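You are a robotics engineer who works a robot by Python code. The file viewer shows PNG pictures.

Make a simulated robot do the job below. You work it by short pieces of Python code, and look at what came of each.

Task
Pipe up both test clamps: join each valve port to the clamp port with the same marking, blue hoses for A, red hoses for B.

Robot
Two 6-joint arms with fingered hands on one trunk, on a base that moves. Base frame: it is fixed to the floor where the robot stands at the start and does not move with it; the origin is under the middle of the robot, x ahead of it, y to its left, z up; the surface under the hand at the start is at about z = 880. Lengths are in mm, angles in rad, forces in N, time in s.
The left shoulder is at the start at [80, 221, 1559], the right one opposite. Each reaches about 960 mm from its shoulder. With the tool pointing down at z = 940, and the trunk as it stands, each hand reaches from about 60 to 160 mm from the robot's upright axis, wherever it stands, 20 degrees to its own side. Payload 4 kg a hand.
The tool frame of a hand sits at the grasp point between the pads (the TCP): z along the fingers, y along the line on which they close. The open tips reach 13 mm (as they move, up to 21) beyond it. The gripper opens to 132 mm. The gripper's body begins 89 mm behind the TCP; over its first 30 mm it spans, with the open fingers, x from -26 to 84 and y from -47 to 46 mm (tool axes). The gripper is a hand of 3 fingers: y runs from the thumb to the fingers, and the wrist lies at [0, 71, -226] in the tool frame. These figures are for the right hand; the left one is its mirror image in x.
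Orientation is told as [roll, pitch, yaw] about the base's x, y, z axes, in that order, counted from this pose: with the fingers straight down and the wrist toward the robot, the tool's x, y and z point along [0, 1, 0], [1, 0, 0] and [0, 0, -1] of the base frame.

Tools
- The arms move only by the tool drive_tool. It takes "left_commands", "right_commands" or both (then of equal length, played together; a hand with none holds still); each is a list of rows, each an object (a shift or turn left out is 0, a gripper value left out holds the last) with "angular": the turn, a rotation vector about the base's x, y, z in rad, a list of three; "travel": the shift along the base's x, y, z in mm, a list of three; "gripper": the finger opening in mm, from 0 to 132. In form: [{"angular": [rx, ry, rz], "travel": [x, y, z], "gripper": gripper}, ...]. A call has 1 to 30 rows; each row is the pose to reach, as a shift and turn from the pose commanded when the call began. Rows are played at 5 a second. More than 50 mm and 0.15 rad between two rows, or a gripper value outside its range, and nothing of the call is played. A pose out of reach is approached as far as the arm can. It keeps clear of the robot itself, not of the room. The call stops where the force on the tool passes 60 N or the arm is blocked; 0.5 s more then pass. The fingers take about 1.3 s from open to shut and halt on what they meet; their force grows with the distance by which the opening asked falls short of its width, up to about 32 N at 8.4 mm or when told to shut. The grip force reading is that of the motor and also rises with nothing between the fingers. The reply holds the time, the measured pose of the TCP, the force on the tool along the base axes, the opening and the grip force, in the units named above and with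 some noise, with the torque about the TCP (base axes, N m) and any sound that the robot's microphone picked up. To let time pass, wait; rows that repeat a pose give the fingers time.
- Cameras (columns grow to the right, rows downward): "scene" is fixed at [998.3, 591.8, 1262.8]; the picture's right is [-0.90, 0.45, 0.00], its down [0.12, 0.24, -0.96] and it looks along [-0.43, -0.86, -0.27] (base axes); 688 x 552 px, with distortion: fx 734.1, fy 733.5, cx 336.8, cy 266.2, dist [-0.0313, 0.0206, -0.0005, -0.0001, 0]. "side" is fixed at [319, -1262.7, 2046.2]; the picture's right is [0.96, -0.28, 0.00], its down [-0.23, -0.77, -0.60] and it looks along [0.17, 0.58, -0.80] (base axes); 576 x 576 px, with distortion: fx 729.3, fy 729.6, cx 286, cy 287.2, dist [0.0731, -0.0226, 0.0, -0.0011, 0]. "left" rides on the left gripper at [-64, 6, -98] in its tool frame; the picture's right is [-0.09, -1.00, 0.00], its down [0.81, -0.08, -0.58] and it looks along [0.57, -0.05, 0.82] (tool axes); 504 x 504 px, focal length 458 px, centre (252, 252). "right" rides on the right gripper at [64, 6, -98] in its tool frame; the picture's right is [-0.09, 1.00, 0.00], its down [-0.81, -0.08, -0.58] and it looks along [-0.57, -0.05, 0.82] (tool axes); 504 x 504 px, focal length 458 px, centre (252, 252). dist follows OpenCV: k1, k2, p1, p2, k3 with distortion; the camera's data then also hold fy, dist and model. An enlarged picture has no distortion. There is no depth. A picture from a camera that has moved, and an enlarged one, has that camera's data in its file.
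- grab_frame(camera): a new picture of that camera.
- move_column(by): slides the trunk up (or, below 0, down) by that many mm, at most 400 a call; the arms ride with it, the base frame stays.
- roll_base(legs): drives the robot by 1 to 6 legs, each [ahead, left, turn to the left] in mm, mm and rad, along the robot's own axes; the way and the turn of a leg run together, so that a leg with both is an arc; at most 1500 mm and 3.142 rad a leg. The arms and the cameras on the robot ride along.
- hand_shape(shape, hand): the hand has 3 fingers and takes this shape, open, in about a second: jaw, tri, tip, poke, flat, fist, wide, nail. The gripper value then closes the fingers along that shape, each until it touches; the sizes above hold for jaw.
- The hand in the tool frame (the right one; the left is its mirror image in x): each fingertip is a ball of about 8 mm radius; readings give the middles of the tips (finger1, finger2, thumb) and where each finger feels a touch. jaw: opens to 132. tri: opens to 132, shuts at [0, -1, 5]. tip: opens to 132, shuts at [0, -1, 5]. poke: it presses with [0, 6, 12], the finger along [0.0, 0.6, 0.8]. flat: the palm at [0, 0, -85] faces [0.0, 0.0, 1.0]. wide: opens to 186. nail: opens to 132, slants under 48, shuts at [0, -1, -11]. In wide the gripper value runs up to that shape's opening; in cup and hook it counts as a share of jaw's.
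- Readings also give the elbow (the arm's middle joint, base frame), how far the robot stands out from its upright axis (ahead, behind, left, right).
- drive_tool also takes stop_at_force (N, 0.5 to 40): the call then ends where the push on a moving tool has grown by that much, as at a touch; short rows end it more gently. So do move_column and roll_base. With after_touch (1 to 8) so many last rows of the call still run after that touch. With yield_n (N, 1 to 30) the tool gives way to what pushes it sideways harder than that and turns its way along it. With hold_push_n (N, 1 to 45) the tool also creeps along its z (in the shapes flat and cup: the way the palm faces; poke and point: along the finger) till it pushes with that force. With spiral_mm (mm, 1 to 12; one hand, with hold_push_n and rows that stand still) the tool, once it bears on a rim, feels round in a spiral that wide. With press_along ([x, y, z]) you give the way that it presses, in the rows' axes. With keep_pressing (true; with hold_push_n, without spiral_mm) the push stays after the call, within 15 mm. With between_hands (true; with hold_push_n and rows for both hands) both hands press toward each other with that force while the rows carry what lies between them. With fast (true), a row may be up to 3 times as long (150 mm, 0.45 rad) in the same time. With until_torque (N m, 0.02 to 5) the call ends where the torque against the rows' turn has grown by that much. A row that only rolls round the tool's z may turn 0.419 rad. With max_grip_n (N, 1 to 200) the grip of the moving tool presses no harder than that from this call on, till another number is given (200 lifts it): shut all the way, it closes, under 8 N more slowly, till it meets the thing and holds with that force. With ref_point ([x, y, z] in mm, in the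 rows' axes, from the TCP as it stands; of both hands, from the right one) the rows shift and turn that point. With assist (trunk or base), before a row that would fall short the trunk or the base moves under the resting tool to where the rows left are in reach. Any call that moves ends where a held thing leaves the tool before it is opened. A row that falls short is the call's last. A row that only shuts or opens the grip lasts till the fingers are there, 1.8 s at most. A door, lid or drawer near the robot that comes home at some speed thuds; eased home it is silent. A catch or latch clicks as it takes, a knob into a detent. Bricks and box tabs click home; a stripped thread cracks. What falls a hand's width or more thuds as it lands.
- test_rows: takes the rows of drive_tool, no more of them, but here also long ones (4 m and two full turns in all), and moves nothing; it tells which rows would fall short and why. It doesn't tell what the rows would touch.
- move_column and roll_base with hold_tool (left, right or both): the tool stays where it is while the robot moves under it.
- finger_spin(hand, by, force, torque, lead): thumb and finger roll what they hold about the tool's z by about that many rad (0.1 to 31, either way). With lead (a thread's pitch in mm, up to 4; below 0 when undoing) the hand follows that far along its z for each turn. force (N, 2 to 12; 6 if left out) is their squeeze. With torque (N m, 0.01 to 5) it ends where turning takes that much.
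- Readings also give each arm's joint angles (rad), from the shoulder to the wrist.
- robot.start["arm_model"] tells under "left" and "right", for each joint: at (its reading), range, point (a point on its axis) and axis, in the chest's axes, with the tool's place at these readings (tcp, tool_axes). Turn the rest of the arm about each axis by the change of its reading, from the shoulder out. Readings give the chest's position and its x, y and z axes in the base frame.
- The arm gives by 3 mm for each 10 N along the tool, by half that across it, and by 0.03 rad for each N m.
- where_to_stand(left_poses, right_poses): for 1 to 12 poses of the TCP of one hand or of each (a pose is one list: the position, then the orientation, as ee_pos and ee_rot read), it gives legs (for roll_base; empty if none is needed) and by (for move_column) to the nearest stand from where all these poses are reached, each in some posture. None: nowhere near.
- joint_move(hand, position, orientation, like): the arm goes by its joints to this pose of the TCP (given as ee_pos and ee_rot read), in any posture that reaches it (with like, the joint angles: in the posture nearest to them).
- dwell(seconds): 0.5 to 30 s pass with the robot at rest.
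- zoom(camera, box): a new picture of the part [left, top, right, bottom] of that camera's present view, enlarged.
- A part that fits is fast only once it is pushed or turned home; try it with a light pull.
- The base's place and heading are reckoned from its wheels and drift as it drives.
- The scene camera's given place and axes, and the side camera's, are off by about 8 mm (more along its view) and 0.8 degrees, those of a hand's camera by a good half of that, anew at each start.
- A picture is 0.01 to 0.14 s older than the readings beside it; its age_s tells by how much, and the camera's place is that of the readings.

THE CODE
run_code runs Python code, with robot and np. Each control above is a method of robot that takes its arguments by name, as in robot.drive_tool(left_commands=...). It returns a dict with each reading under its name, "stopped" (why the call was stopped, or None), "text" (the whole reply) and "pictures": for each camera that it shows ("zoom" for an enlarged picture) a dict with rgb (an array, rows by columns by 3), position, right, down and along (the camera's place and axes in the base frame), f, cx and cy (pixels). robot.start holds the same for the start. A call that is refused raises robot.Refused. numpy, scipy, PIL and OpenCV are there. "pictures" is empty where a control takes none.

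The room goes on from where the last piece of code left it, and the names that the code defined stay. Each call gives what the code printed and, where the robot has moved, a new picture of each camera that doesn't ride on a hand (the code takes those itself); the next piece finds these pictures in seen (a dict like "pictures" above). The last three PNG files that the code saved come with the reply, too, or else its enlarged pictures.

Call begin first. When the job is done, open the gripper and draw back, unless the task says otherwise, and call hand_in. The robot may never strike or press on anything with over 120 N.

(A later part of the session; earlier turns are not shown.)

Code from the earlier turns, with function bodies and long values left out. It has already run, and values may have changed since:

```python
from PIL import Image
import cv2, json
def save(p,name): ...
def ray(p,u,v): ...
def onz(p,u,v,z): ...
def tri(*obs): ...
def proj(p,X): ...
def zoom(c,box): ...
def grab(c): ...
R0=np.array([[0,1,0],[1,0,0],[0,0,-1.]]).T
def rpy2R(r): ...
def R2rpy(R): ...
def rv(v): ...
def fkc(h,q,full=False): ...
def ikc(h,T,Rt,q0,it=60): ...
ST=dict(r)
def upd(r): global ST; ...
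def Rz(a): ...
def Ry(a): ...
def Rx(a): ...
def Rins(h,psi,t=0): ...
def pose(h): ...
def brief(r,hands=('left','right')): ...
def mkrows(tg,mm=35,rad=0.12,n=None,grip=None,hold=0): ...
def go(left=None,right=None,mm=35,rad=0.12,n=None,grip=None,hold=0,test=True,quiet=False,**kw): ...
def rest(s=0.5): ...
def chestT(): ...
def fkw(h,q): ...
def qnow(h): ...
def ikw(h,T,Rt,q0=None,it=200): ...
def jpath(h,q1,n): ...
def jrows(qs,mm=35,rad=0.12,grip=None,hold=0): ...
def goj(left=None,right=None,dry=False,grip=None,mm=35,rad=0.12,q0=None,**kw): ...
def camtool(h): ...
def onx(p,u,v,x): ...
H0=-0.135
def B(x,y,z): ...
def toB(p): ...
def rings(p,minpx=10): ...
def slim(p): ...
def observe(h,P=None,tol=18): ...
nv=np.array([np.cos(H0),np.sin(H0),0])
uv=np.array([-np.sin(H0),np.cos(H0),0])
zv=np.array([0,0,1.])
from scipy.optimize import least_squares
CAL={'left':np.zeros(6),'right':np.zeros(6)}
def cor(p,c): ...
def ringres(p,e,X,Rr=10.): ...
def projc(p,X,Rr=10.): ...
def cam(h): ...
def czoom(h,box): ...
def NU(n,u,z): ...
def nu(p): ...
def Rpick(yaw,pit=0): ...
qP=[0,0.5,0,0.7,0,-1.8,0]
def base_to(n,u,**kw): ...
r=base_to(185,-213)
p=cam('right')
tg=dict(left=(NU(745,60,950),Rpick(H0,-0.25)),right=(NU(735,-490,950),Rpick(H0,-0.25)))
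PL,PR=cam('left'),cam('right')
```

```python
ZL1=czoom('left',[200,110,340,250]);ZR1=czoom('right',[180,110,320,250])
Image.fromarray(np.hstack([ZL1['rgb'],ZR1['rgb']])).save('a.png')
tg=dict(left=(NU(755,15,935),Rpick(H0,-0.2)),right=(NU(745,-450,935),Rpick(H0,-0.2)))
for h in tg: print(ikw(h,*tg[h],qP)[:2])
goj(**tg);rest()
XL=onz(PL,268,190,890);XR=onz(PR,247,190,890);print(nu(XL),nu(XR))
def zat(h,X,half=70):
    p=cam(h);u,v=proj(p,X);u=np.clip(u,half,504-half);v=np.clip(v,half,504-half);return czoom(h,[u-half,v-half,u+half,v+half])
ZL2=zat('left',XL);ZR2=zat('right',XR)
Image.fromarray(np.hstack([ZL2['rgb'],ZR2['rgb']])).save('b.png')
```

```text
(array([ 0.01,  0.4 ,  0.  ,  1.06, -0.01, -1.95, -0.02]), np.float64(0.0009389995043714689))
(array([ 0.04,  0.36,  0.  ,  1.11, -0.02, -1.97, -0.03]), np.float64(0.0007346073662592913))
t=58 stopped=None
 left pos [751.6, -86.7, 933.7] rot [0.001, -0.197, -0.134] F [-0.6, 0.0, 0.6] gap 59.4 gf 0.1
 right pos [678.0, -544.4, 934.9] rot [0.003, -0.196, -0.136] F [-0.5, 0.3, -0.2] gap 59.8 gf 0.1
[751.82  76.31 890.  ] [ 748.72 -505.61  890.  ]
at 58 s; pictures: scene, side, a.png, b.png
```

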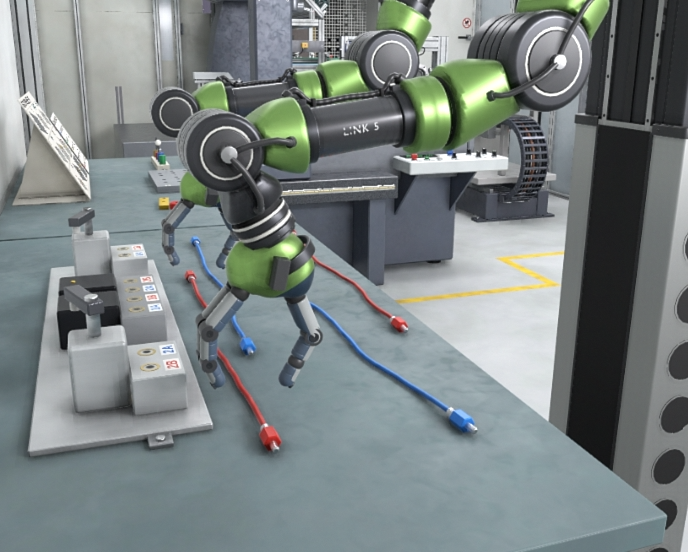

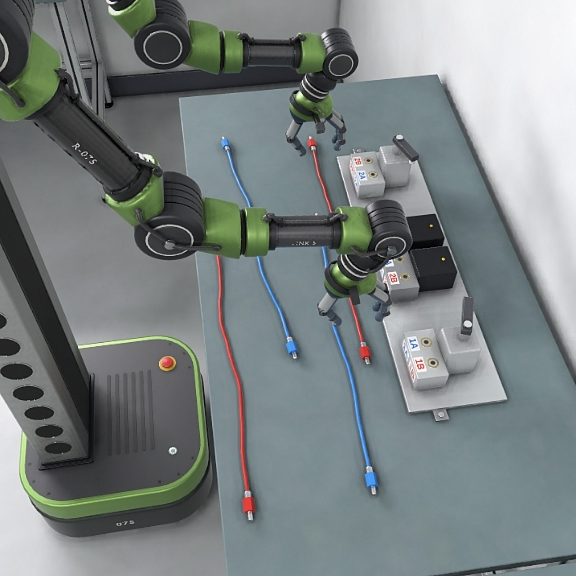

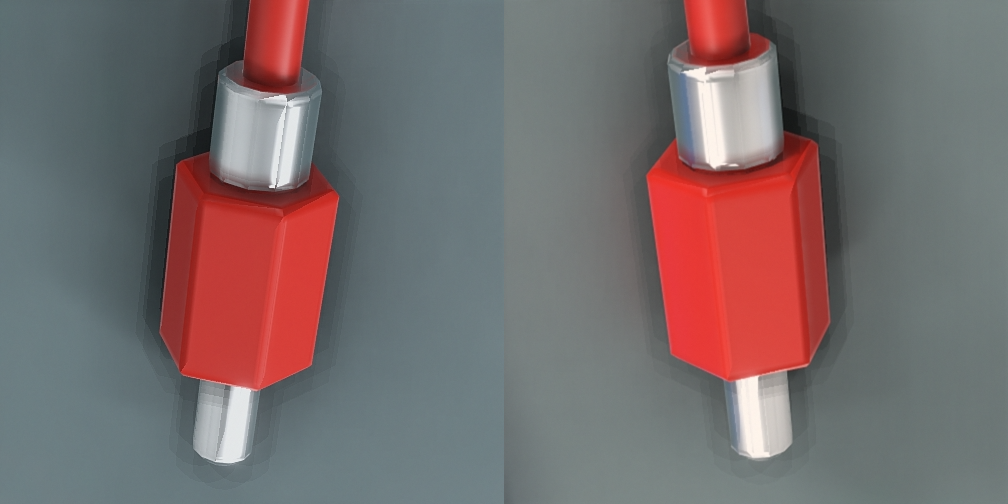

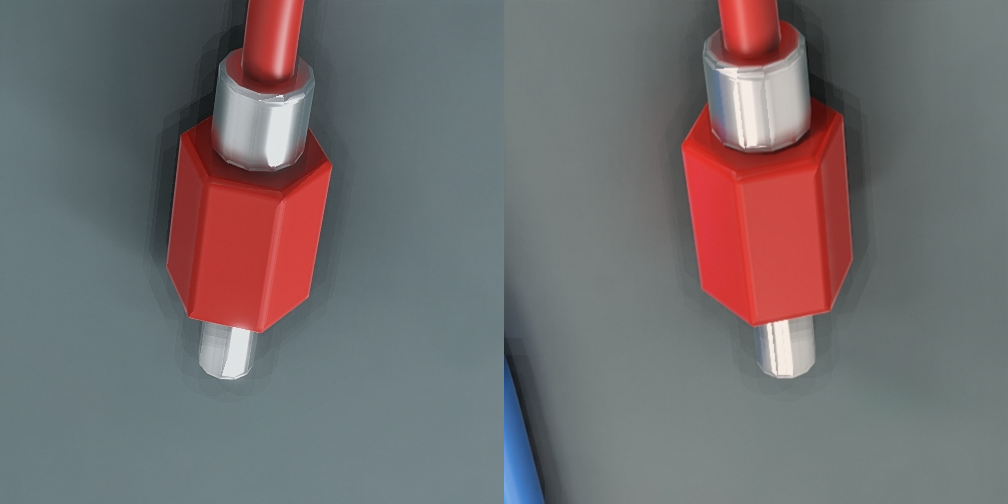

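```python
cl={'left':[(ZL1,[(178,163),(204,197),(283,211),(338,196),(160,331),(182,374),(259,390),(311,364)],0),(ZL2,[(182,133),(207,181),(282,194),(332,165),(167,266),(189,316),(262,332),(308,295)],0)],
'right':[(ZR1,[(647,176),(708,193),(795,178),(817,141),(672,354),(725,381),(808,364),(830,321)],504),(ZR2,[(682,146),(736,177),(818,166),(843,113),(703,289),(752,326),(830,311),(852,261)],504)]}
PLUG={}
for h,s in (('left',1),('right',-1)):
    def model(x):
        c=x[:3];a=np.array([np.cos(x[3])*np.cos(x[4]),np.sin(x[3])*np.cos(x[4]),np.sin(x[4])]);l=np.cross(zv,a);l/=np.linalg.norm(l);up=np.cross(a,l)
        # picture is upside down along the hose: picture-left = right of the axis
        return a,[c+a*e*x[6]/2+x[5]*(np.cos(t+x[7])*(-l)+np.sin(t+x[7])*up) for e in(-1,1) for t in np.radians([0,60,120,180])]
    def f(x):
        a,pts=model(x)
        return np.concatenate([proj(p,X)-np.array([u-o,v]) for p,uvs,o in cl[h] for X,(u,v) in zip(pts,uvs)])
    s_=least_squares(f,np.r_[XL if h=='left' else XR,H0+s*np.pi/2,0,11,26,0]);x=s_.x
    print(h,nu(x[:3]),'yaw',x[3]-H0-s*np.pi/2,'pitch',x[4],'R',x[5],'L',x[6],'roll',x[7],'rms',np.sqrt(np.mean(s_.fun**2)))
    a,_=model(x);PLUG[h]=(x[:3],a)
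    # profile
    p=cl[h][0][0]
    im=p['rgb'].copy()
    l=np.cross(zv,a);up=np.cross(a,l)
    for d,rr in [(-x[6]/2-12,6.5),(-x[6]/2,6.5),(x[6]/2+16,4)]:
        for t in np.linspace(0,6.28,40):
            q=proj(p,x[:3]+a*d+rr*(np.cos(t)*l+np.sin(t)*up));cv2.circle(im,(int(q[0]),int(q[1])),1,(0,255,0),-1)
    PLUG[h+'im']=im
Image.fromarray(np.hstack([PLUG['leftim'],PLUG['rightim']])).save('a.png')
```

```text
left [753.53  77.86 881.8 ] yaw 0.0020517578151708626 pitch -0.0036929771151308624 R 9.111481050062206 L 21.74404682867861 roll 0.00013032569866318786 rms 2.131765696667288
right [ 751.04 -505.75  881.49] yaw -0.008411113541299198 pitch -0.0028874396849772515 R 9.300903649728134 L 22.002841767134218 roll 0.009611471499113192 rms 4.857452323746108
at 58 s; pictures: a.png
```

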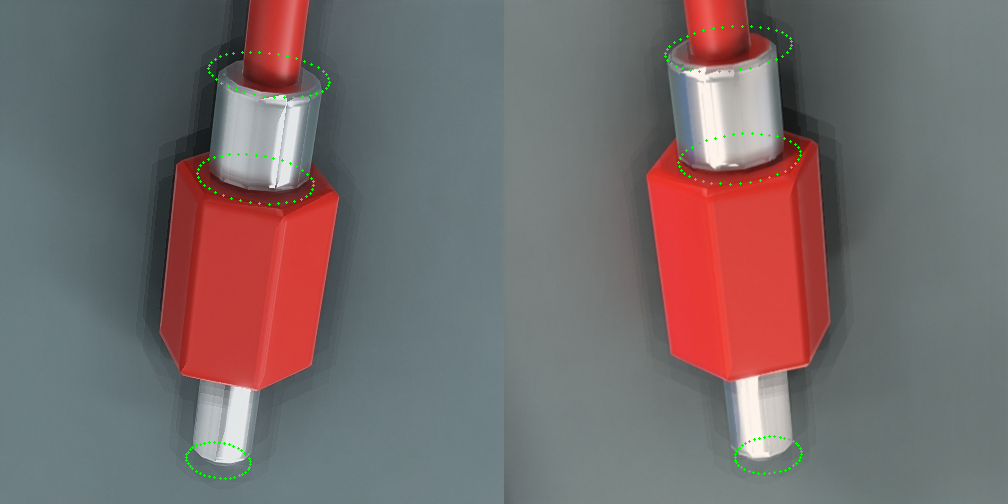

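```python
print('blue hose',nu(onz(PR,151,210,877)),nu(onz(PR,130,150,877)))
def pickpose(h,c,a,z,back=8.0):
    a=np.array([a[0],a[1],0]);a/=np.linalg.norm(a)
    x=-a if h=='right' else a
    zt=np.array([0,0,-1.]);Rr=np.array([x,np.cross(zt,x),zt]).T
    T=np.array(c)-a*back+Rr[:,1]*0.7;T[2]=z
    return T,Rr
tg={h:pickpose(h,*PLUG[h],925) for h in ('left','right')}
for h in tg: print(nu(tg[h][0]),ikw(h,*tg[h],qP)[:2])
goj(**tg,grip=32);rest()
print(ST['left_fingertips'],ST['right_fingertips'],ST['chest position'])
Image.fromarray(np.hstack([grab('left')['rgb'],grab('right')['rgb']])).save('c.png')
```

```text
blue hose [ 711.12 -513.08  877.  ] [ 709.06 -487.02  877.  ]
[754.25  69.86 925.  ] (array([ 0.1 ,  0.64,  0.  ,  0.59, -0.07, -1.92, -0.11]), np.float64(0.01021926993973489))
[ 751.81 -497.76  925.  ] (array([ 0.12,  0.62,  0.  ,  0.63, -0.07, -1.94, -0.11]), np.float64(0.007942662557955888))
t=60 stopped=None
 left pos [754.1, -31.1, 927.5] rot [-0.003, 0.003, -0.134] F [0.5, 0.2, -0.5] gap 25.7 gf 0.3
 right pos [676.1, -596.7, 924.2] rot [-0.002, 0.006, -0.141] F [0.0, -0.1, 0.0] gap 27.6 gf 0.1
[[-12.7, 24.2, 4.6], [11.8, 24.6, 4.5], [0.1, -25.0, 3.4]] [[12.1, 23.3, 5.6], [-12.6, 24.3, 4.5], [-0.1, -24.7, 4.1]] [157.3, -236.5, 1581.3]
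at 60 s; pictures: scene, side, c.png
```

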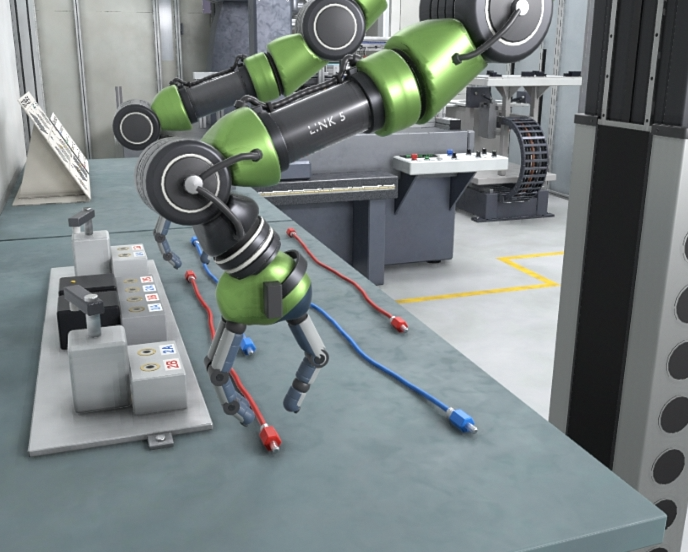

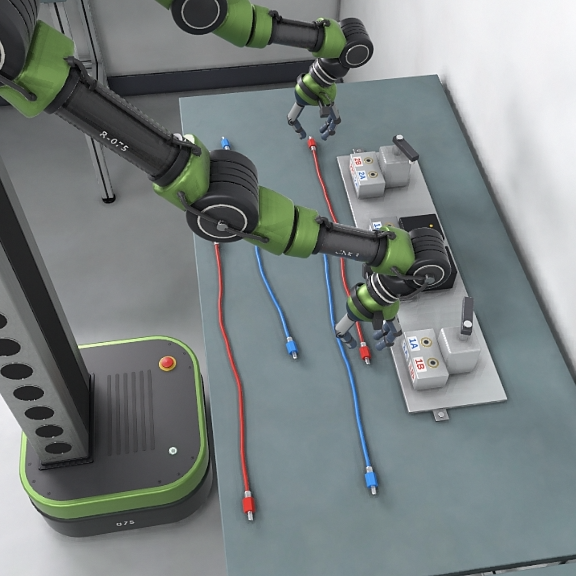

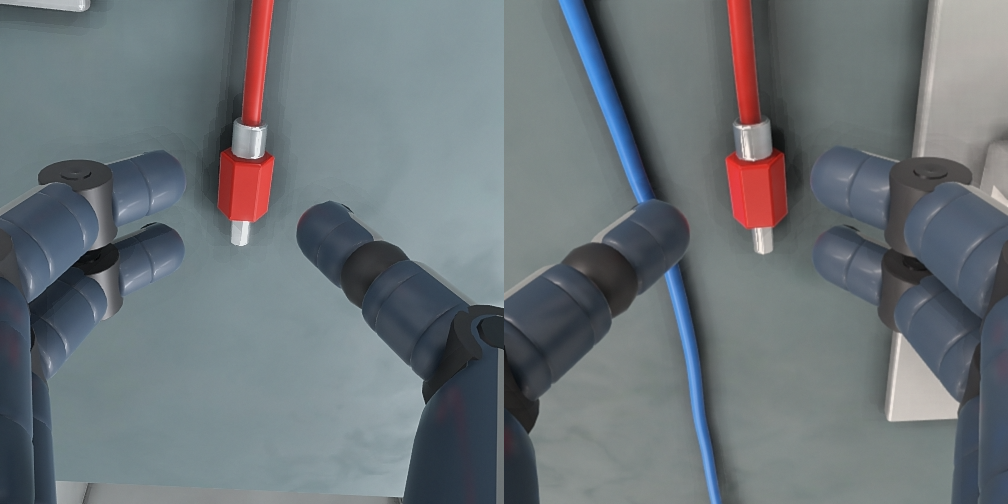

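```python
RC,LN,RF,LF,RS,LS=9.2,22.,5.5,11.5,3.7,14.5
def frame(a,ref):
    a=np.array(a,float)/np.linalg.norm(a);l=np.cross(ref,a);l/=np.linalg.norm(l);return a,l,np.cross(a,l)
def drawplug(p,c,a,roll=0,ref=zv,im=None,col=(0,255,0)):
    im=p['rgb'].copy() if im is None else im
    a,l,up=frame(a,ref)
    def ring(d,rr,n): return np.array([proj(p,c+a*d+rr*(np.cos(t+roll)*-l+np.sin(t+roll)*up)) for t in np.arange(n)*2*np.pi/n])
    for d,rr,n in [(-LN/2,RC,6),(LN/2,RC,6),(-LN/2-LF,RF,24),(LN/2+LS,RS-0.8,24)]:
        cv2.polylines(im,[(ring(d,rr,n)*16).astype(np.int32)],True,col,1,cv2.LINE_AA,4)
    return im
def drawtips(p,h,im):
    T,Rr=pose(h)
    for t in ST[h+'_fingertips']:
        X=T+Rr@np.array(t);q=proj(p,X);d=np.linalg.norm(X-p['position'])
        cv2.circle(im,(int(q[0]),int(q[1])),int(8.2*p['f']/d),(255,255,0),1,cv2.LINE_AA)
    return im
r=upd(robot.move_column(by=-25));brief(r);rest()
ims=[]
for h in ('left','right'):
    p=czoom(h,[120,100,380,360]);im=drawtips(p,h,drawplug(p,*PLUG[h]));ims.append(im)
Image.fromarray(np.hstack(ims)).save('a.png')
```

```text
t=61 stopped=None
 left pos [756.4, -30.9, 900.7] rot [-0.003, 0.004, -0.134] F [0.1, -0.2, -0.2] gap 30.9 gf 0.0
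 right pos [677.5, -595.6, 899.0] rot [-0.001, 0.008, -0.141] F [0.0, -0.1, -0.1] gap 31.2 gf 0.1
at 62 s; pictures: scene, side, a.png
```

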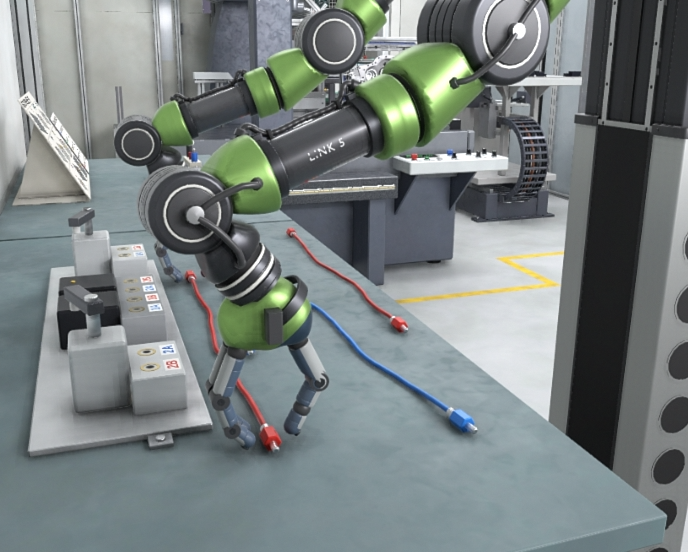

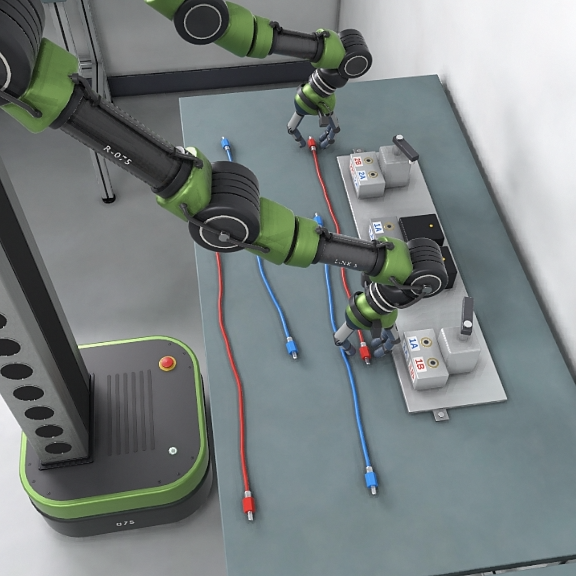

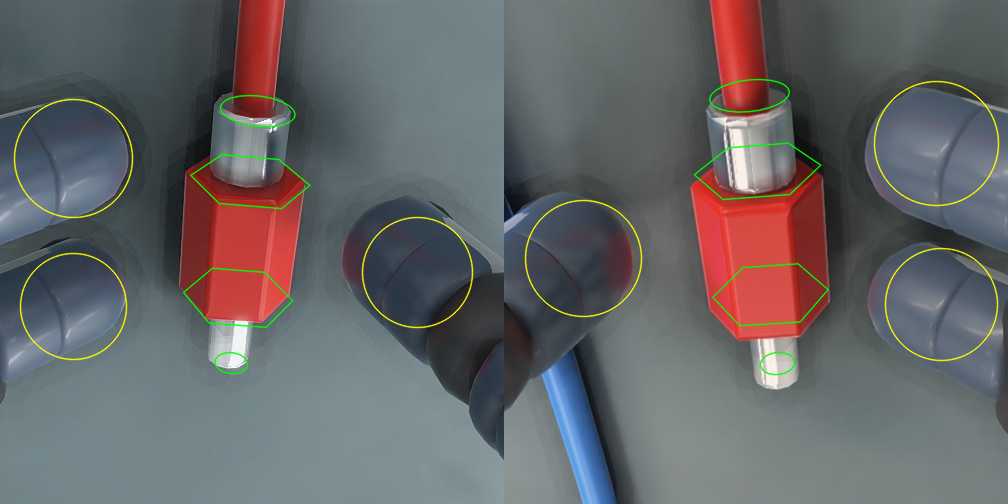

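```python
from scipy.spatial import ConvexHull
def projN(p,X):
    d=np.asarray(X,float)-p['position'];w=d@p['along']
    return np.c_[p['cx']+p['f']*(d@p['right'])/w,p['cy']+p['f']*(d@p['down'])/w]
def cmask(p,col):
    im=cv2.GaussianBlur(p['rgb'],(0,0),0.7).astype(float);R_,G_,B_=im[...,0],im[...,1],im[...,2]
    if col=='red': m=(R_-np.maximum(G_,B_))/(R_+10)>0.33
    else: m=((B_-R_)/(B_+10)>0.42)&(B_-R_>62)
    return cv2.morphologyEx(m.astype(np.uint8),cv2.MORPH_OPEN,np.ones((3,3),np.uint8))
def ringpts(c,a,l,up,d,rr,n,roll=0):
    t=np.arange(n)*2*np.pi/n+roll
    return c+a*d+rr*(np.cos(t)[:,None]*-l+np.sin(t)[:,None]*up)
def sdist(P,Q):
    eq=ConvexHull(P).equations;return (Q@eq[:,:2].T+eq[:,2]).max(1)
def fitplug(p,col,c0,a0,ref=zv,roll0=0,table=None,free=False,tip=None,extra=None):
    """table: z of axis (plug flat on the table); free: all 6 dof"""
    m=cmask(p,col);n,lab,stt,ce=cv2.connectedComponentsWithStats(m)
    q0=projN(p,[c0])[0];sc=p['f']/np.linalg.norm(c0-p['position'])
    dt=cv2.distanceTransform(m,cv2.DIST_L2,5);yy,xx=np.mgrid[:m.shape[0],:m.shape[1]]
    w=dt*np.exp(-((xx-q0[0])**2+(yy-q0[1])**2)/(2*(30*sc)**2));iy,ix=np.unravel_index(w.argmax(),w.shape)
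    blob=(lab==lab[iy,ix]).astype(np.uint8)
    Q=max(cv2.findContours(blob,cv2.RETR_EXTERNAL,cv2.CHAIN_APPROX_NONE)[0],key=len)[:,0].astype(float)[::2]
    o,d=ray(p,ix,iy)
    if not free: c0=o+d*(table-o[2])/d[2]
    a0,l0,u0=frame(a0,ref)
    def unpack(x):
        a,l,up=frame(a0+x[3]*l0+x[4]*u0,ref);return c0+x[:3],a,l,up,x[5]
    def f(x,use):
        c,a,l,up,ro=unpack(x)
        P=projN(p,np.r_[ringpts(c,a,l,up,-LN/2,RC,6,ro),ringpts(c,a,l,up,LN/2,RC,6,ro)])
        r=sdist(P,Q[use])/sc/0.15
        pri=[(c[2]-table)/0.15,x[4]/0.003,x[5]/0.01] if not free else [x[3]/0.1,x[4]/0.05,(x[5]-roll0)/0.5]+list(x[:3]/5)
        out=np.r_[r*0.4,pri]
        if extra is not None: out=np.r_[out,extra(c,a)]
        return out
    x=np.r_[0,0,0,0,0,roll0].astype(float)
    for it,fs in enumerate([6,2,1,0.5,0.4]):
        c,a,l,up,ro=unpack(x)
        Fh=projN(p,np.r_[ringpts(c,a,l,up,-LN/2,RF,12),ringpts(c,a,l,up,-LN/2-LF-40,RF,12)])
        use=sdist(Fh,Q)>1.0*sc
        if it>=2:
            P=projN(p,np.r_[ringpts(c,a,l,up,-LN/2,RC,6,ro),ringpts(c,a,l,up,LN/2,RC,6,ro)]);use&=np.abs(sdist(P,Q))<(1.5 if it==2 else 0.6)*sc
        s=least_squares(f,x,args=(use,),loss='soft_l1',f_scale=fs,x_scale=[1,1,1,.05,.05,.1]);x=s.x
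    c,a,l,up,ro=unpack(x)
    im=drawplug(p,c,a,ro,ref)
    for q in Q[use].astype(int): im[q[1],q[0]]=(255,255,0)
    return c,a,ro,im,float(np.sqrt(np.mean(s.fun[:use.sum()]**2))/0.4*0.15)
def intool(h,X): T,Rr=pose(h);return Rr.T@(np.array(X)-T)
ZT=881.7
ims=[]
for h in ('left','right'):
    p=zat(h,PLUG[h][0],90);c,a,ro,im,e=fitplug(p,'red',*PLUG[h],table=ZT);ims.append(im)
    print(h,nu(c),nu(a),'tool',intool(h,c),pose(h)[1].T@a,e)
    c,a,ro,im,e=fitplug(p,'red',*PLUG[h],free=True)
    print(h,'free',nu(c),nu(a),ro,'tool',intool(h,c),pose(h)[1].T@a,e)
Image.fromarray(np.hstack(ims)).save('a.png')
```

```text
left [754.18  77.45 881.04] [-0.01  1.   -0.  ] tool [ 6.29  0.39 19.54] [ 1.   -0.01  0.  ] 0.0648369143357394
left free [754.18  77.63 880.78] [-0.01  1.   -0.01] -0.011623309068577194 tool [ 6.48  0.39 19.8 ] [ 1.   -0.01  0.  ] 0.06054486983283955
right [ 751.   -504.91  886.15] [-0.01 -1.   -0.  ] tool [-5.75 -0.68 12.76] [-1. -0.  0.] 0.05372221421579135
right free [ 751.02 -504.79  886.34] [-0.01 -1.   -0.01] 0.014231060985184707 tool [-5.63 -0.67 12.57] [-1.   -0.    0.01] 0.049275261743923444
at 62 s; pictures: a.png
```

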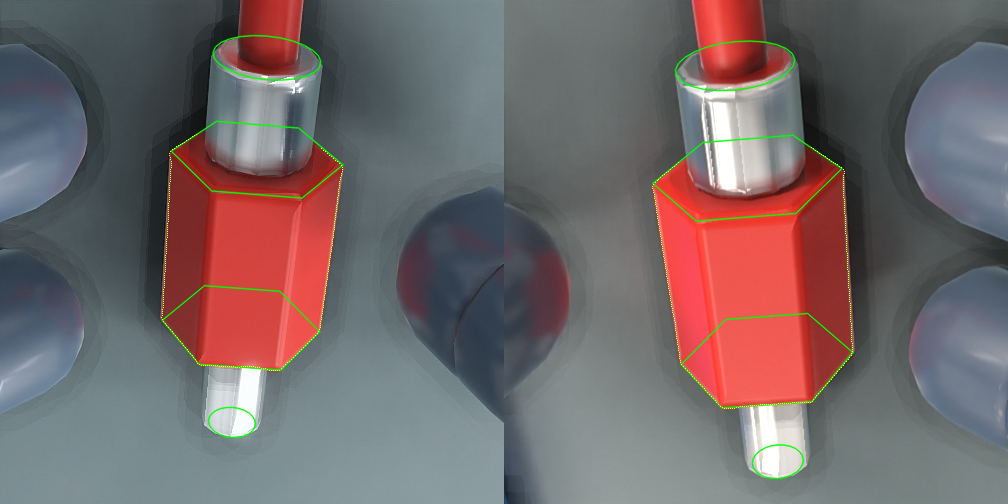

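```python
def nudge(h,d,n=1,hold=0,w=None,grip=None,**kw):
    rows=[{'travel':(np.array(d,float)*min(1,(i+1)/n)).tolist(),'angular':((np.array(w,float) if w is not None else np.zeros(3))*min(1,(i+1)/n)).tolist()} for i in range(n+hold)]
    if grip is not None:
        for x in rows:x['gripper']=grip
    return upd(robot.drive_tool(**{h+'_commands':rows},**kw))
for h in ('left','right'):
    r=nudge(h,[0,0,-20],n=14,stop_at_force=2.5);brief(r,(h,));print(r[h+'_fingertips'])
rest();brief(ST)
ims=[]
for h in ('left','right'):
    p=zat(h,PLUG[h][0],100);c,a,ro,im,e=fitplug(p,'red',*PLUG[h],free=True);ims.append(im)
    print(h,'free',nu(c),nu(a),ro,'tool',intool(h,c),pose(h)[1].T@a,e)
Image.fromarray(np.hstack(ims)).save('a.png')
save(zoom('scene',[205,380,325,476]),'b.png')
```

```text
t=63 stopped=stopped in row 7 (left hand): the force on the tool changed by as much as was asked; the commanded pose now lies on the row's line, as far along as the tool got
 left pos [756.8, -29.3, 894.1] rot [-0.003, 0.004, -0.134] F [0.2, -0.5, 0.5] gap 31.1 gf 0.1
  ! stopped in row 7 (left hand): the force on the tool changed by as much as was asked; the commanded pose now lies on the row's line, as far along as the tool got
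[[-12.7, 24.2, 4.6], [11.8, 24.6, 4.5], [0.1, -25.0, 3.4]]
t=65 stopped=stopped in row 5 (right hand): the force on the tool changed by as much as was asked; the commanded pose now lies on the row's line, as far along as the tool got
 right pos [679.1, -596.1, 896.0] rot [-0.001, 0.008, -0.141] F [-0.4, 0.2, 0.5] gap 31.6 gf 0.0
  ! left_touch: [-, [11.6, 22.9, 15.2], -]
  ! stopped in row 5 (right hand): the force on the tool changed by as much as was asked; the commanded pose now lies on the row's line, as far along as the tool got
[[12.1, 23.3, 5.6], [-12.6, 24.3, 4.5], [-0.1, -24.7, 4.1]]
t=66 stopped=None
 left pos [756.0, -30.5, 894.3] rot [-0.003, 0.004, -0.134] F [0.11, -0.26, 0.5] gap 31.2 gf 0.0
 right pos [678.7, -596.4, 895.8] rot [-0.001, 0.008, -0.141] F [0.08, 0.11, -0.22] gap 31.7 gf 0.0
  ! left_touch: [-, [12.7, 22.8, 14.6], -]
left free [753.37  77.05 882.6 ] [-0.01  1.   -0.01] -0.009081302959452907 tool [ 5.56  0.19 11.68] [ 1.   -0.01  0.  ] 0.05606987502109483
right free [ 750.63 -503.56  884.2 ] [-0.01 -1.   -0.02] 0.019345130908474367 tool [-3.94 -2.05 11.62] [-1.   -0.    0.02] 0.0520294033502437
at 65 s; pictures: scene, side, a.png, b.png
```

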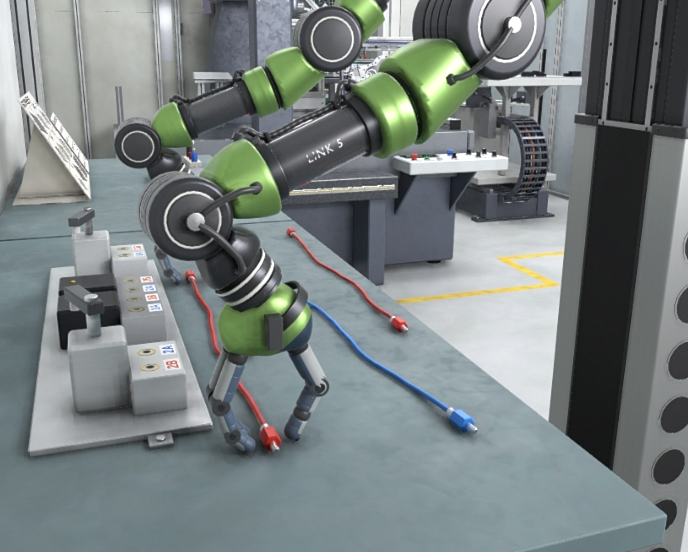

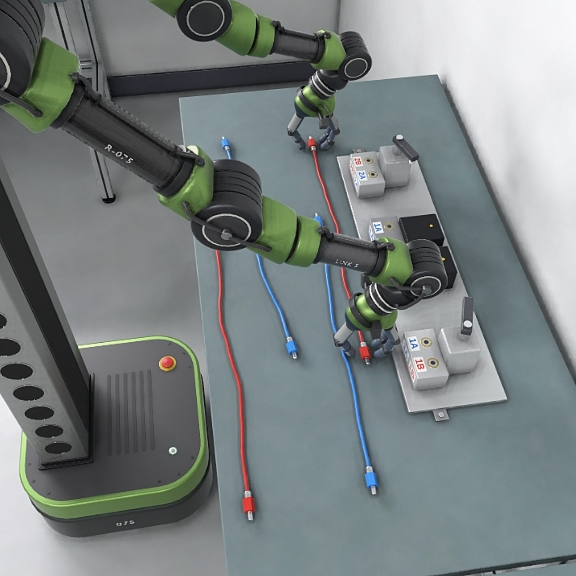

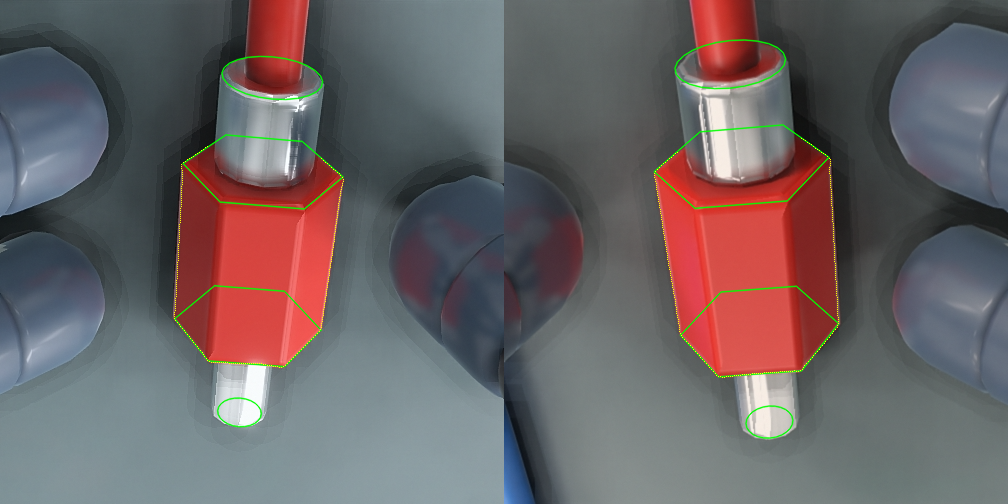

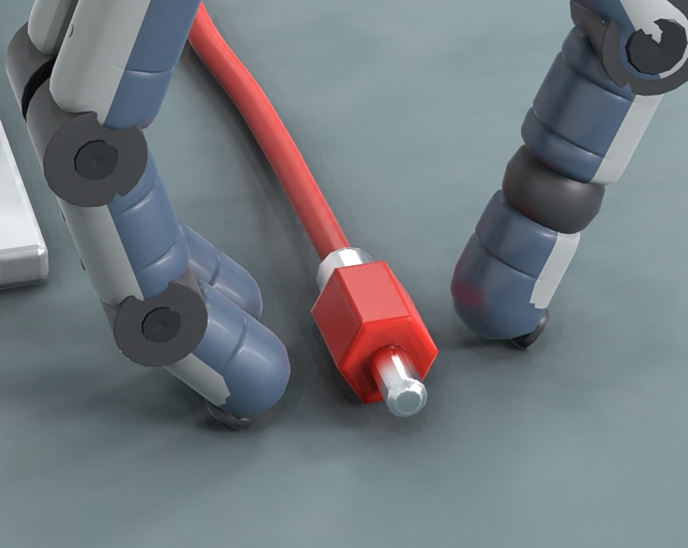

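```python
CAL['left'][2]=-13.4;CAL['right'][2]=-4.4;ZT=888.
SG={'left':1,'right':-1}
def seeplug(h,col,c0=None,a0=None,roll0=0,half=100):
    T,Rr=pose(h)
    if c0 is None: c0=T+Rr@np.array([8*SG[h],0,6.])
    if a0 is None: a0=Rr[:,0]*SG[h]
    p=zat(h,c0,half)
    c,a,ro,im,e=fitplug(p,col,c0,a0,ref=-Rr[:,2],free=True,roll0=roll0)
    print(h,'plug nu',nu(c),'axis',nu(a),'| tool',intool(h,c),Rr.T@a,'roll %.2f err %.2f'%(ro,e))
    return c,a,ro,im,p
for it in range(2):
    ims=[]
    for h in ('left','right'):
        c,a,ro,im,p=seeplug(h,'red');t=intool(h,c);T,Rr=pose(h)
        d=Rr@np.array([t[0]-8*SG[h],t[1]+0.7,0])
        if it==0: d[2]=1.0 if h=='left' else 0
        if np.linalg.norm(d)>0.6: nudge(h,d,n=2,hold=1)
rest()
for h in ('left','right'):
    c,a,ro,im,p=seeplug(h,'red',half=125);ims.append(drawtips(p,h,im))
brief(ST)
Image.fromarray(np.hstack(ims)).save('a.png')
```

```text
left plug nu [753.67  73.89 887.14] axis [-0.01  1.   -0.01] | tool [2.38 0.48 7.16] [ 1.   -0.01  0.01] roll -0.01 err 0.06
right plug nu [ 750.63 -500.11  888.77] axis [-0.01 -1.   -0.01] | tool [-0.63 -0.28  5.93] [-1.   -0.    0.02] roll 0.01 err 0.05
left plug nu [752.22  74.92 887.06] axis [-0.    1.   -0.01] | tool [10.22  0.04 10.31] [ 1.   -0.    0.01] roll -0.01 err 0.06
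right plug nu [ 750.82 -500.24  888.49] axis [-0.   -1.   -0.01] | tool [-8.6   0.23  7.51] [-1.    0.    0.01] roll 0.01 err 0.05
left plug nu [753.74  75.68 886.38] axis [-0.01  1.   -0.01] | tool [ 8.8   0.34 10.59] [ 1.   -0.01  0.01] roll -0.01 err 0.07
right plug nu [ 751.76 -500.07  888.12] axis [-0.01 -1.   -0.02] | tool [-8.32 -1.66  8.71] [-1.    0.    0.02] roll 0.01 err 0.06
t=71 stopped=None
 left pos [755.6, -35.1, 897.0] rot [-0.003, 0.004, -0.134] F [0.18, -0.06, 0.09] gap 31.2 gf 0.0
 right pos [680.5, -588.7, 896.8] rot [-0.001, 0.008, -0.141] F [0.02, 0.03, -0.06] gap 32.0 gf 0.1
at 71 s; pictures: scene, side, a.png
```

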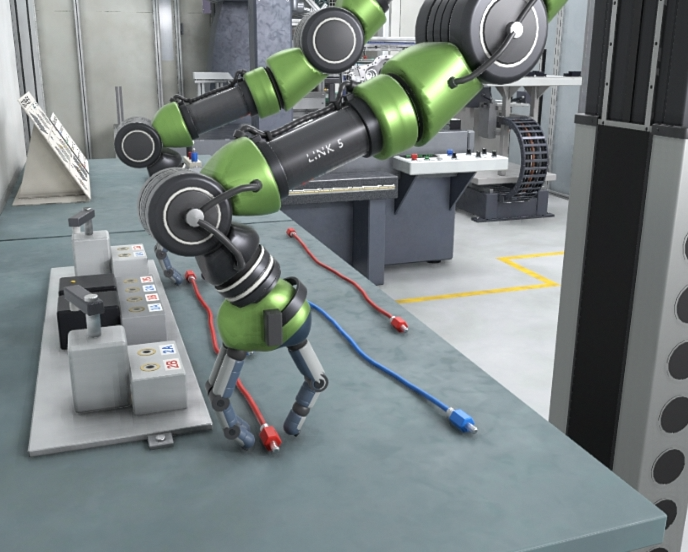

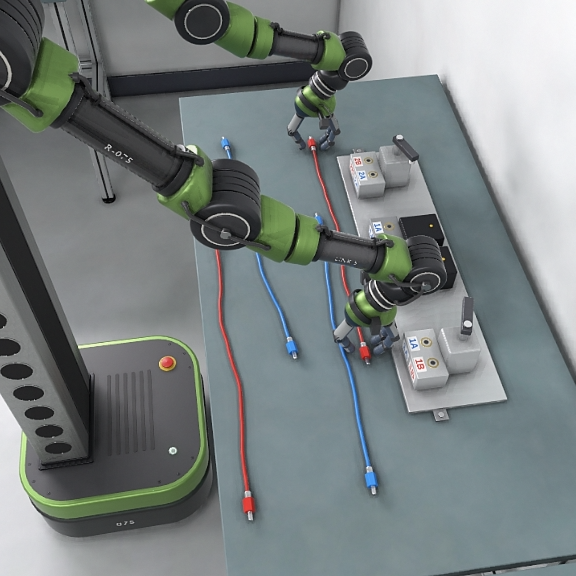

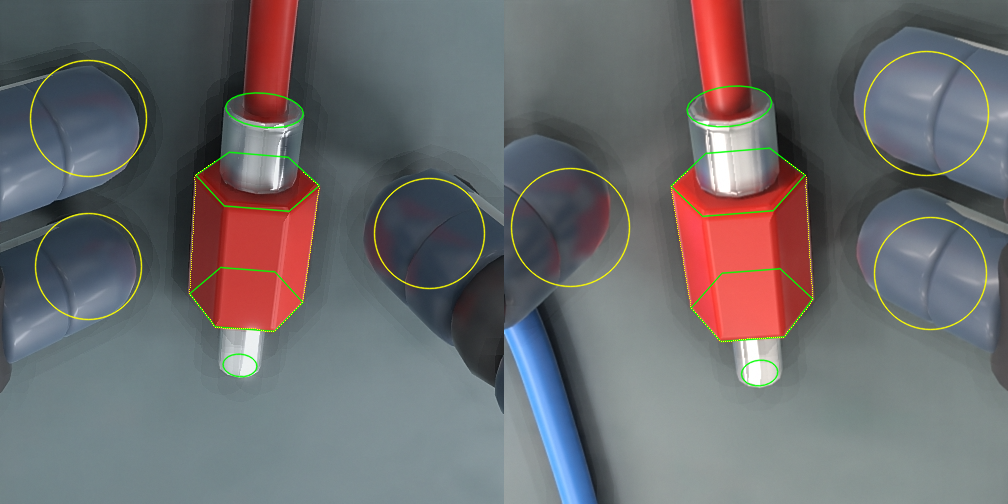

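```python
CAL['left'][:3]+=[1.2,0,0];CAL['right'][:3]+=[2.3,3.1,1.5]
def align(h,col,xt=7.8):
    c,a,ro,im,p=seeplug(h,col);t=intool(h,c);T,Rr=pose(h)
    d=Rr@np.array([t[0]-xt*SG[h],t[1]+0.5,0]);d[2]=0
    if np.linalg.norm(d)>0.6: nudge(h,d,n=2,hold=1)
    return np.linalg.norm(d)
def touch(h,d=10):
    r=nudge(h,[0,0,-d],n=int(d/1.2)+1,stop_at_force=2.0);print(h,'touch',bool(r['stopped']),r[h+'_ee_pos'],r[h+'_contact_force'])
for h in ('left','right'):
    align(h,'red');touch(h);align(h,'red')
rest();ims=[]
for h in ('left','right'):
    c,a,ro,im,p=seeplug(h,'red',half=125);ims.append(drawtips(p,h,im))
brief(ST)
Image.fromarray(np.hstack(ims)).save('a.png')
```

```text
left plug nu [752.54  75.53 886.5 ] axis [-0.01  1.   -0.01] | tool [ 8.65 -0.86 10.48] [ 1.   -0.01  0.01] roll -0.01 err 0.06
left touch True [756.3, -33.5, 895.1] [-0.7, 0.0, 0.0]
left plug nu [752.58  74.18 886.95] axis [-0.01  1.   -0.01] | tool [ 5.61 -1.3   8.14] [ 1.   -0.01  0.  ] roll -0.00 err 0.05
right plug nu [ 753.75 -503.75  888.72] axis [-0.01 -1.   -0.02] | tool [-11.99   0.34   8.09] [-1.   -0.    0.02] roll 0.01 err 0.05
right touch True [680.7, -595.1, 894.5] [-1.0, -0.6, -0.1]
right plug nu [ 753.58 -505.31  890.43] axis [-0.01 -1.   -0.02] | tool [-7.24 -0.94  4.09] [-1.   -0.    0.02] roll 0.01 err 0.05
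left plug nu [752.49  75.37 885.47] axis [-0.01  1.   -0.02] | tool [ 9.07 -0.29  8.8 ] [ 1.   -0.    0.01] roll -0.01 err 0.07
right plug nu [ 754.25 -503.99  889.79] axis [-0.01 -1.   -0.01] | tool [-8.04  1.85  5.61] [-1.   -0.    0.02] roll 0.01 err 0.06
t=77 stopped=None
 left pos [754.9, -35.6, 894.3] rot [-0.003, 0.004, -0.134] F [0.01, 0.15, 0.27] gap 31.2 gf 0.1
 right pos [678.9, -592.7, 895.4] rot [-0.001, 0.008, -0.141] F [-0.03, -0.53, -0.12] gap 32.0 gf 0.0
at 77 s; pictures: scene, side, a.png
```

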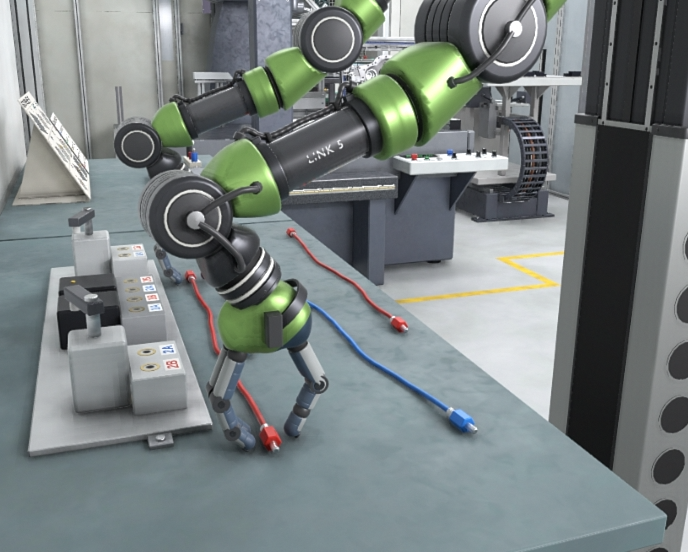

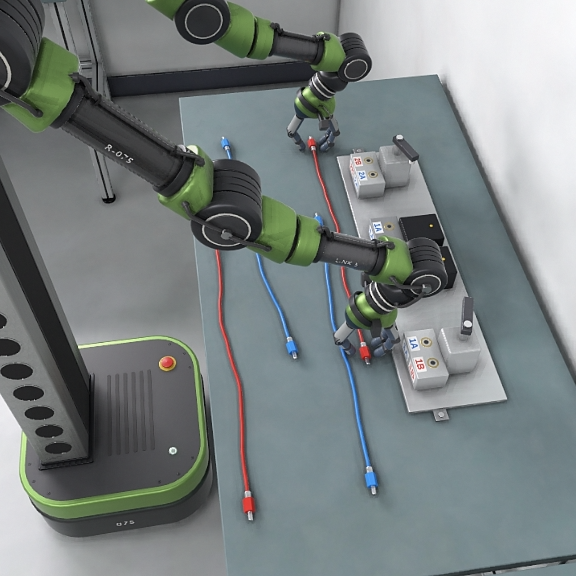

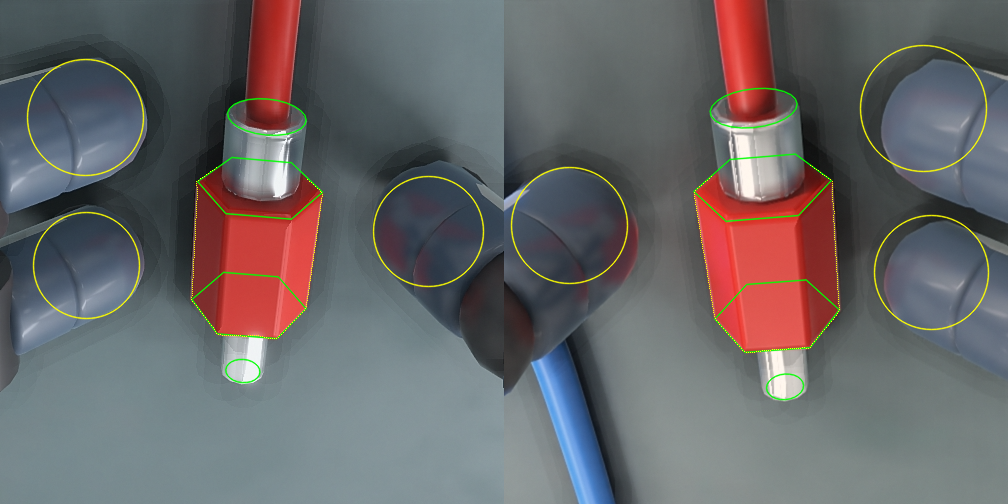

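```python
g=robot.grab_frame(camera='right');print(g.keys());print(g['text'])
acc={'left':[],'right':[]}
for i in range(8):
    r=upd(robot.drive_tool(left_commands=[{}],right_commands=[{}]))
    if i==0: print(r['pictures'].keys())
    for h in acc:
        p=r['pictures'].get(h) or grab(h);T,Rr=pose(h)
        acc[h].append(np.r_[Rr.T@(p['position']-T),Rr.T@p['right'],Rr.T@p['down'],Rr.T@p['along'],T])
np.set_printoptions(precision=3)
for h in acc: print(h,np.mean(acc[h],0),'\n',np.std(acc[h],0))
np.set_printoptions(precision=2)
```

```text
dict_keys(['stopped', 'text', 'taken', 'pictures'])
taken
dict_keys([])
left [-63.116   4.962 -97.632  -0.091  -0.996  -0.      0.814  -0.074  -0.576   0.574  -0.053   0.817 754.862 -35.612 894.3  ] 
 [0.042 0.035 0.    0.    0.    0.    0.    0.    0.    0.    0.    0.    0.048 0.033 0.   ]
right [  64.612    6.014  -98.116   -0.094    0.996   -0.002   -0.813   -0.078   -0.577   -0.574   -0.053    0.817  678.975 -592.712  895.4  ] 
 [0.032 0.044 0.    0.    0.    0.    0.    0.    0.    0.    0.    0.    0.043 0.033 0.   ]
at 79 s; pictures: scene, side
```

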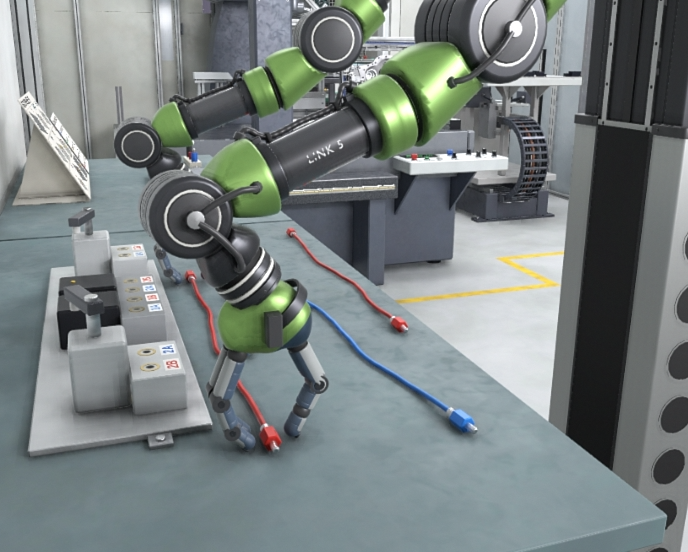

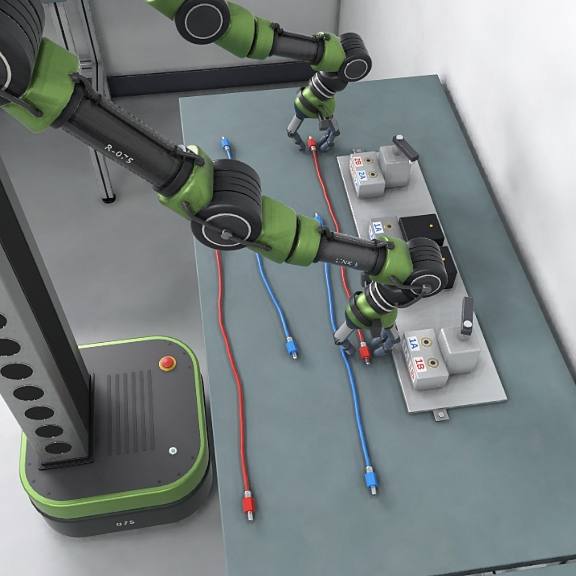

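```python
def nomtool(h):
    s=-SG[h];al=np.array([-0.574*s,-0.053,0.817]);al/=np.linalg.norm(al);ri=np.array([-0.092*s*s*(1),0.996*s,0.]);ri-=al*(ri@al);ri/=np.linalg.norm(ri)
    return dict(position=np.array([64.*s,6,-98]),right=ri,down=np.cross(al,ri),along=al)
def totool(h,p):
    q=dict(p);q.update(nomtool(h));return cor(q,CAL[h])
def tcam(h): return totool(h,grab(h))
def tzat(h,X,half=100):
    p=totool(h,dict(f=458.5,cx=252,cy=252));u,v=proj(p,X);u=np.clip(u,half,504-half);v=np.clip(v,half,504-half)
    return totool(h,zoom(h,[u-half,v-half,u+half,v+half]))
def toworld(h,p):
    T,Rr=pose(h);q=dict(p);q['position']=T+Rr@p['position']
    for k in('right','down','along'):q[k]=Rr@p[k]
    return q
def cam(h): return toworld(h,tcam(h))
def ttips(p,h,im,tips=None):
    for t in tips or ST[h+'_fingertips']:
        X=np.array(t,float);q=proj(p,X);d=np.linalg.norm(X-p['position'])
        cv2.circle(im,(int(q[0]),int(q[1])),int(8.2*p['f']/d),(255,255,0),1,cv2.LINE_AA)
    return im
def seeplug(h,col,c0=None,a0=None,roll0=0,half=100,quiet=False):
    if c0 is None: c0=np.array([8*SG[h],0,6.])
    if a0 is None: a0=np.array([SG[h],0,0.])
    p=tzat(h,c0,half)
    c,a,ro,im,e=fitplug(p,col,c0,a0,ref=np.array([0,0,-1.]),free=True,roll0=roll0)
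    if not quiet: print(h,'plug in tool',c,np.round(a,3).tolist(),'roll %.2f err %.2f'%(ro,e))
    return c,a,ro,im,p
print(nomtool('left'),nomtool('right'))
CAL['right'][:2]-=[1.2,1.6]
ims=[]
for h in ('left','right'):
    c,a,ro,im,p=seeplug(h,'red',half=135);ims.append(ttips(p,h,im,[[12,24,5],[-12,24,5],[0,-25,4]]))
Image.fromarray(np.hstack(ims)).resize((1512,756)).save('a.png')
```

```text
{'position': array([-64.,   6., -98.]), 'right': array([-0.09, -1.  ,  0.  ]), 'down': array([ 0.81, -0.08, -0.58]), 'along': array([ 0.57, -0.05,  0.82])} {'position': array([ 64.,   6., -98.]), 'right': array([-0.09,  1.  , -0.  ]), 'down': array([-0.81, -0.08, -0.58]), 'along': array([-0.57, -0.05,  0.82])}
left plug in tool [8.24 0.78 8.45] [1.0, -0.005, 0.009] roll -0.01 err 0.07
right plug in tool [-7.14  0.59  6.66] [-1.0, -0.002, 0.015] roll 0.01 err 0.06
at 79 s; pictures: a.png
```

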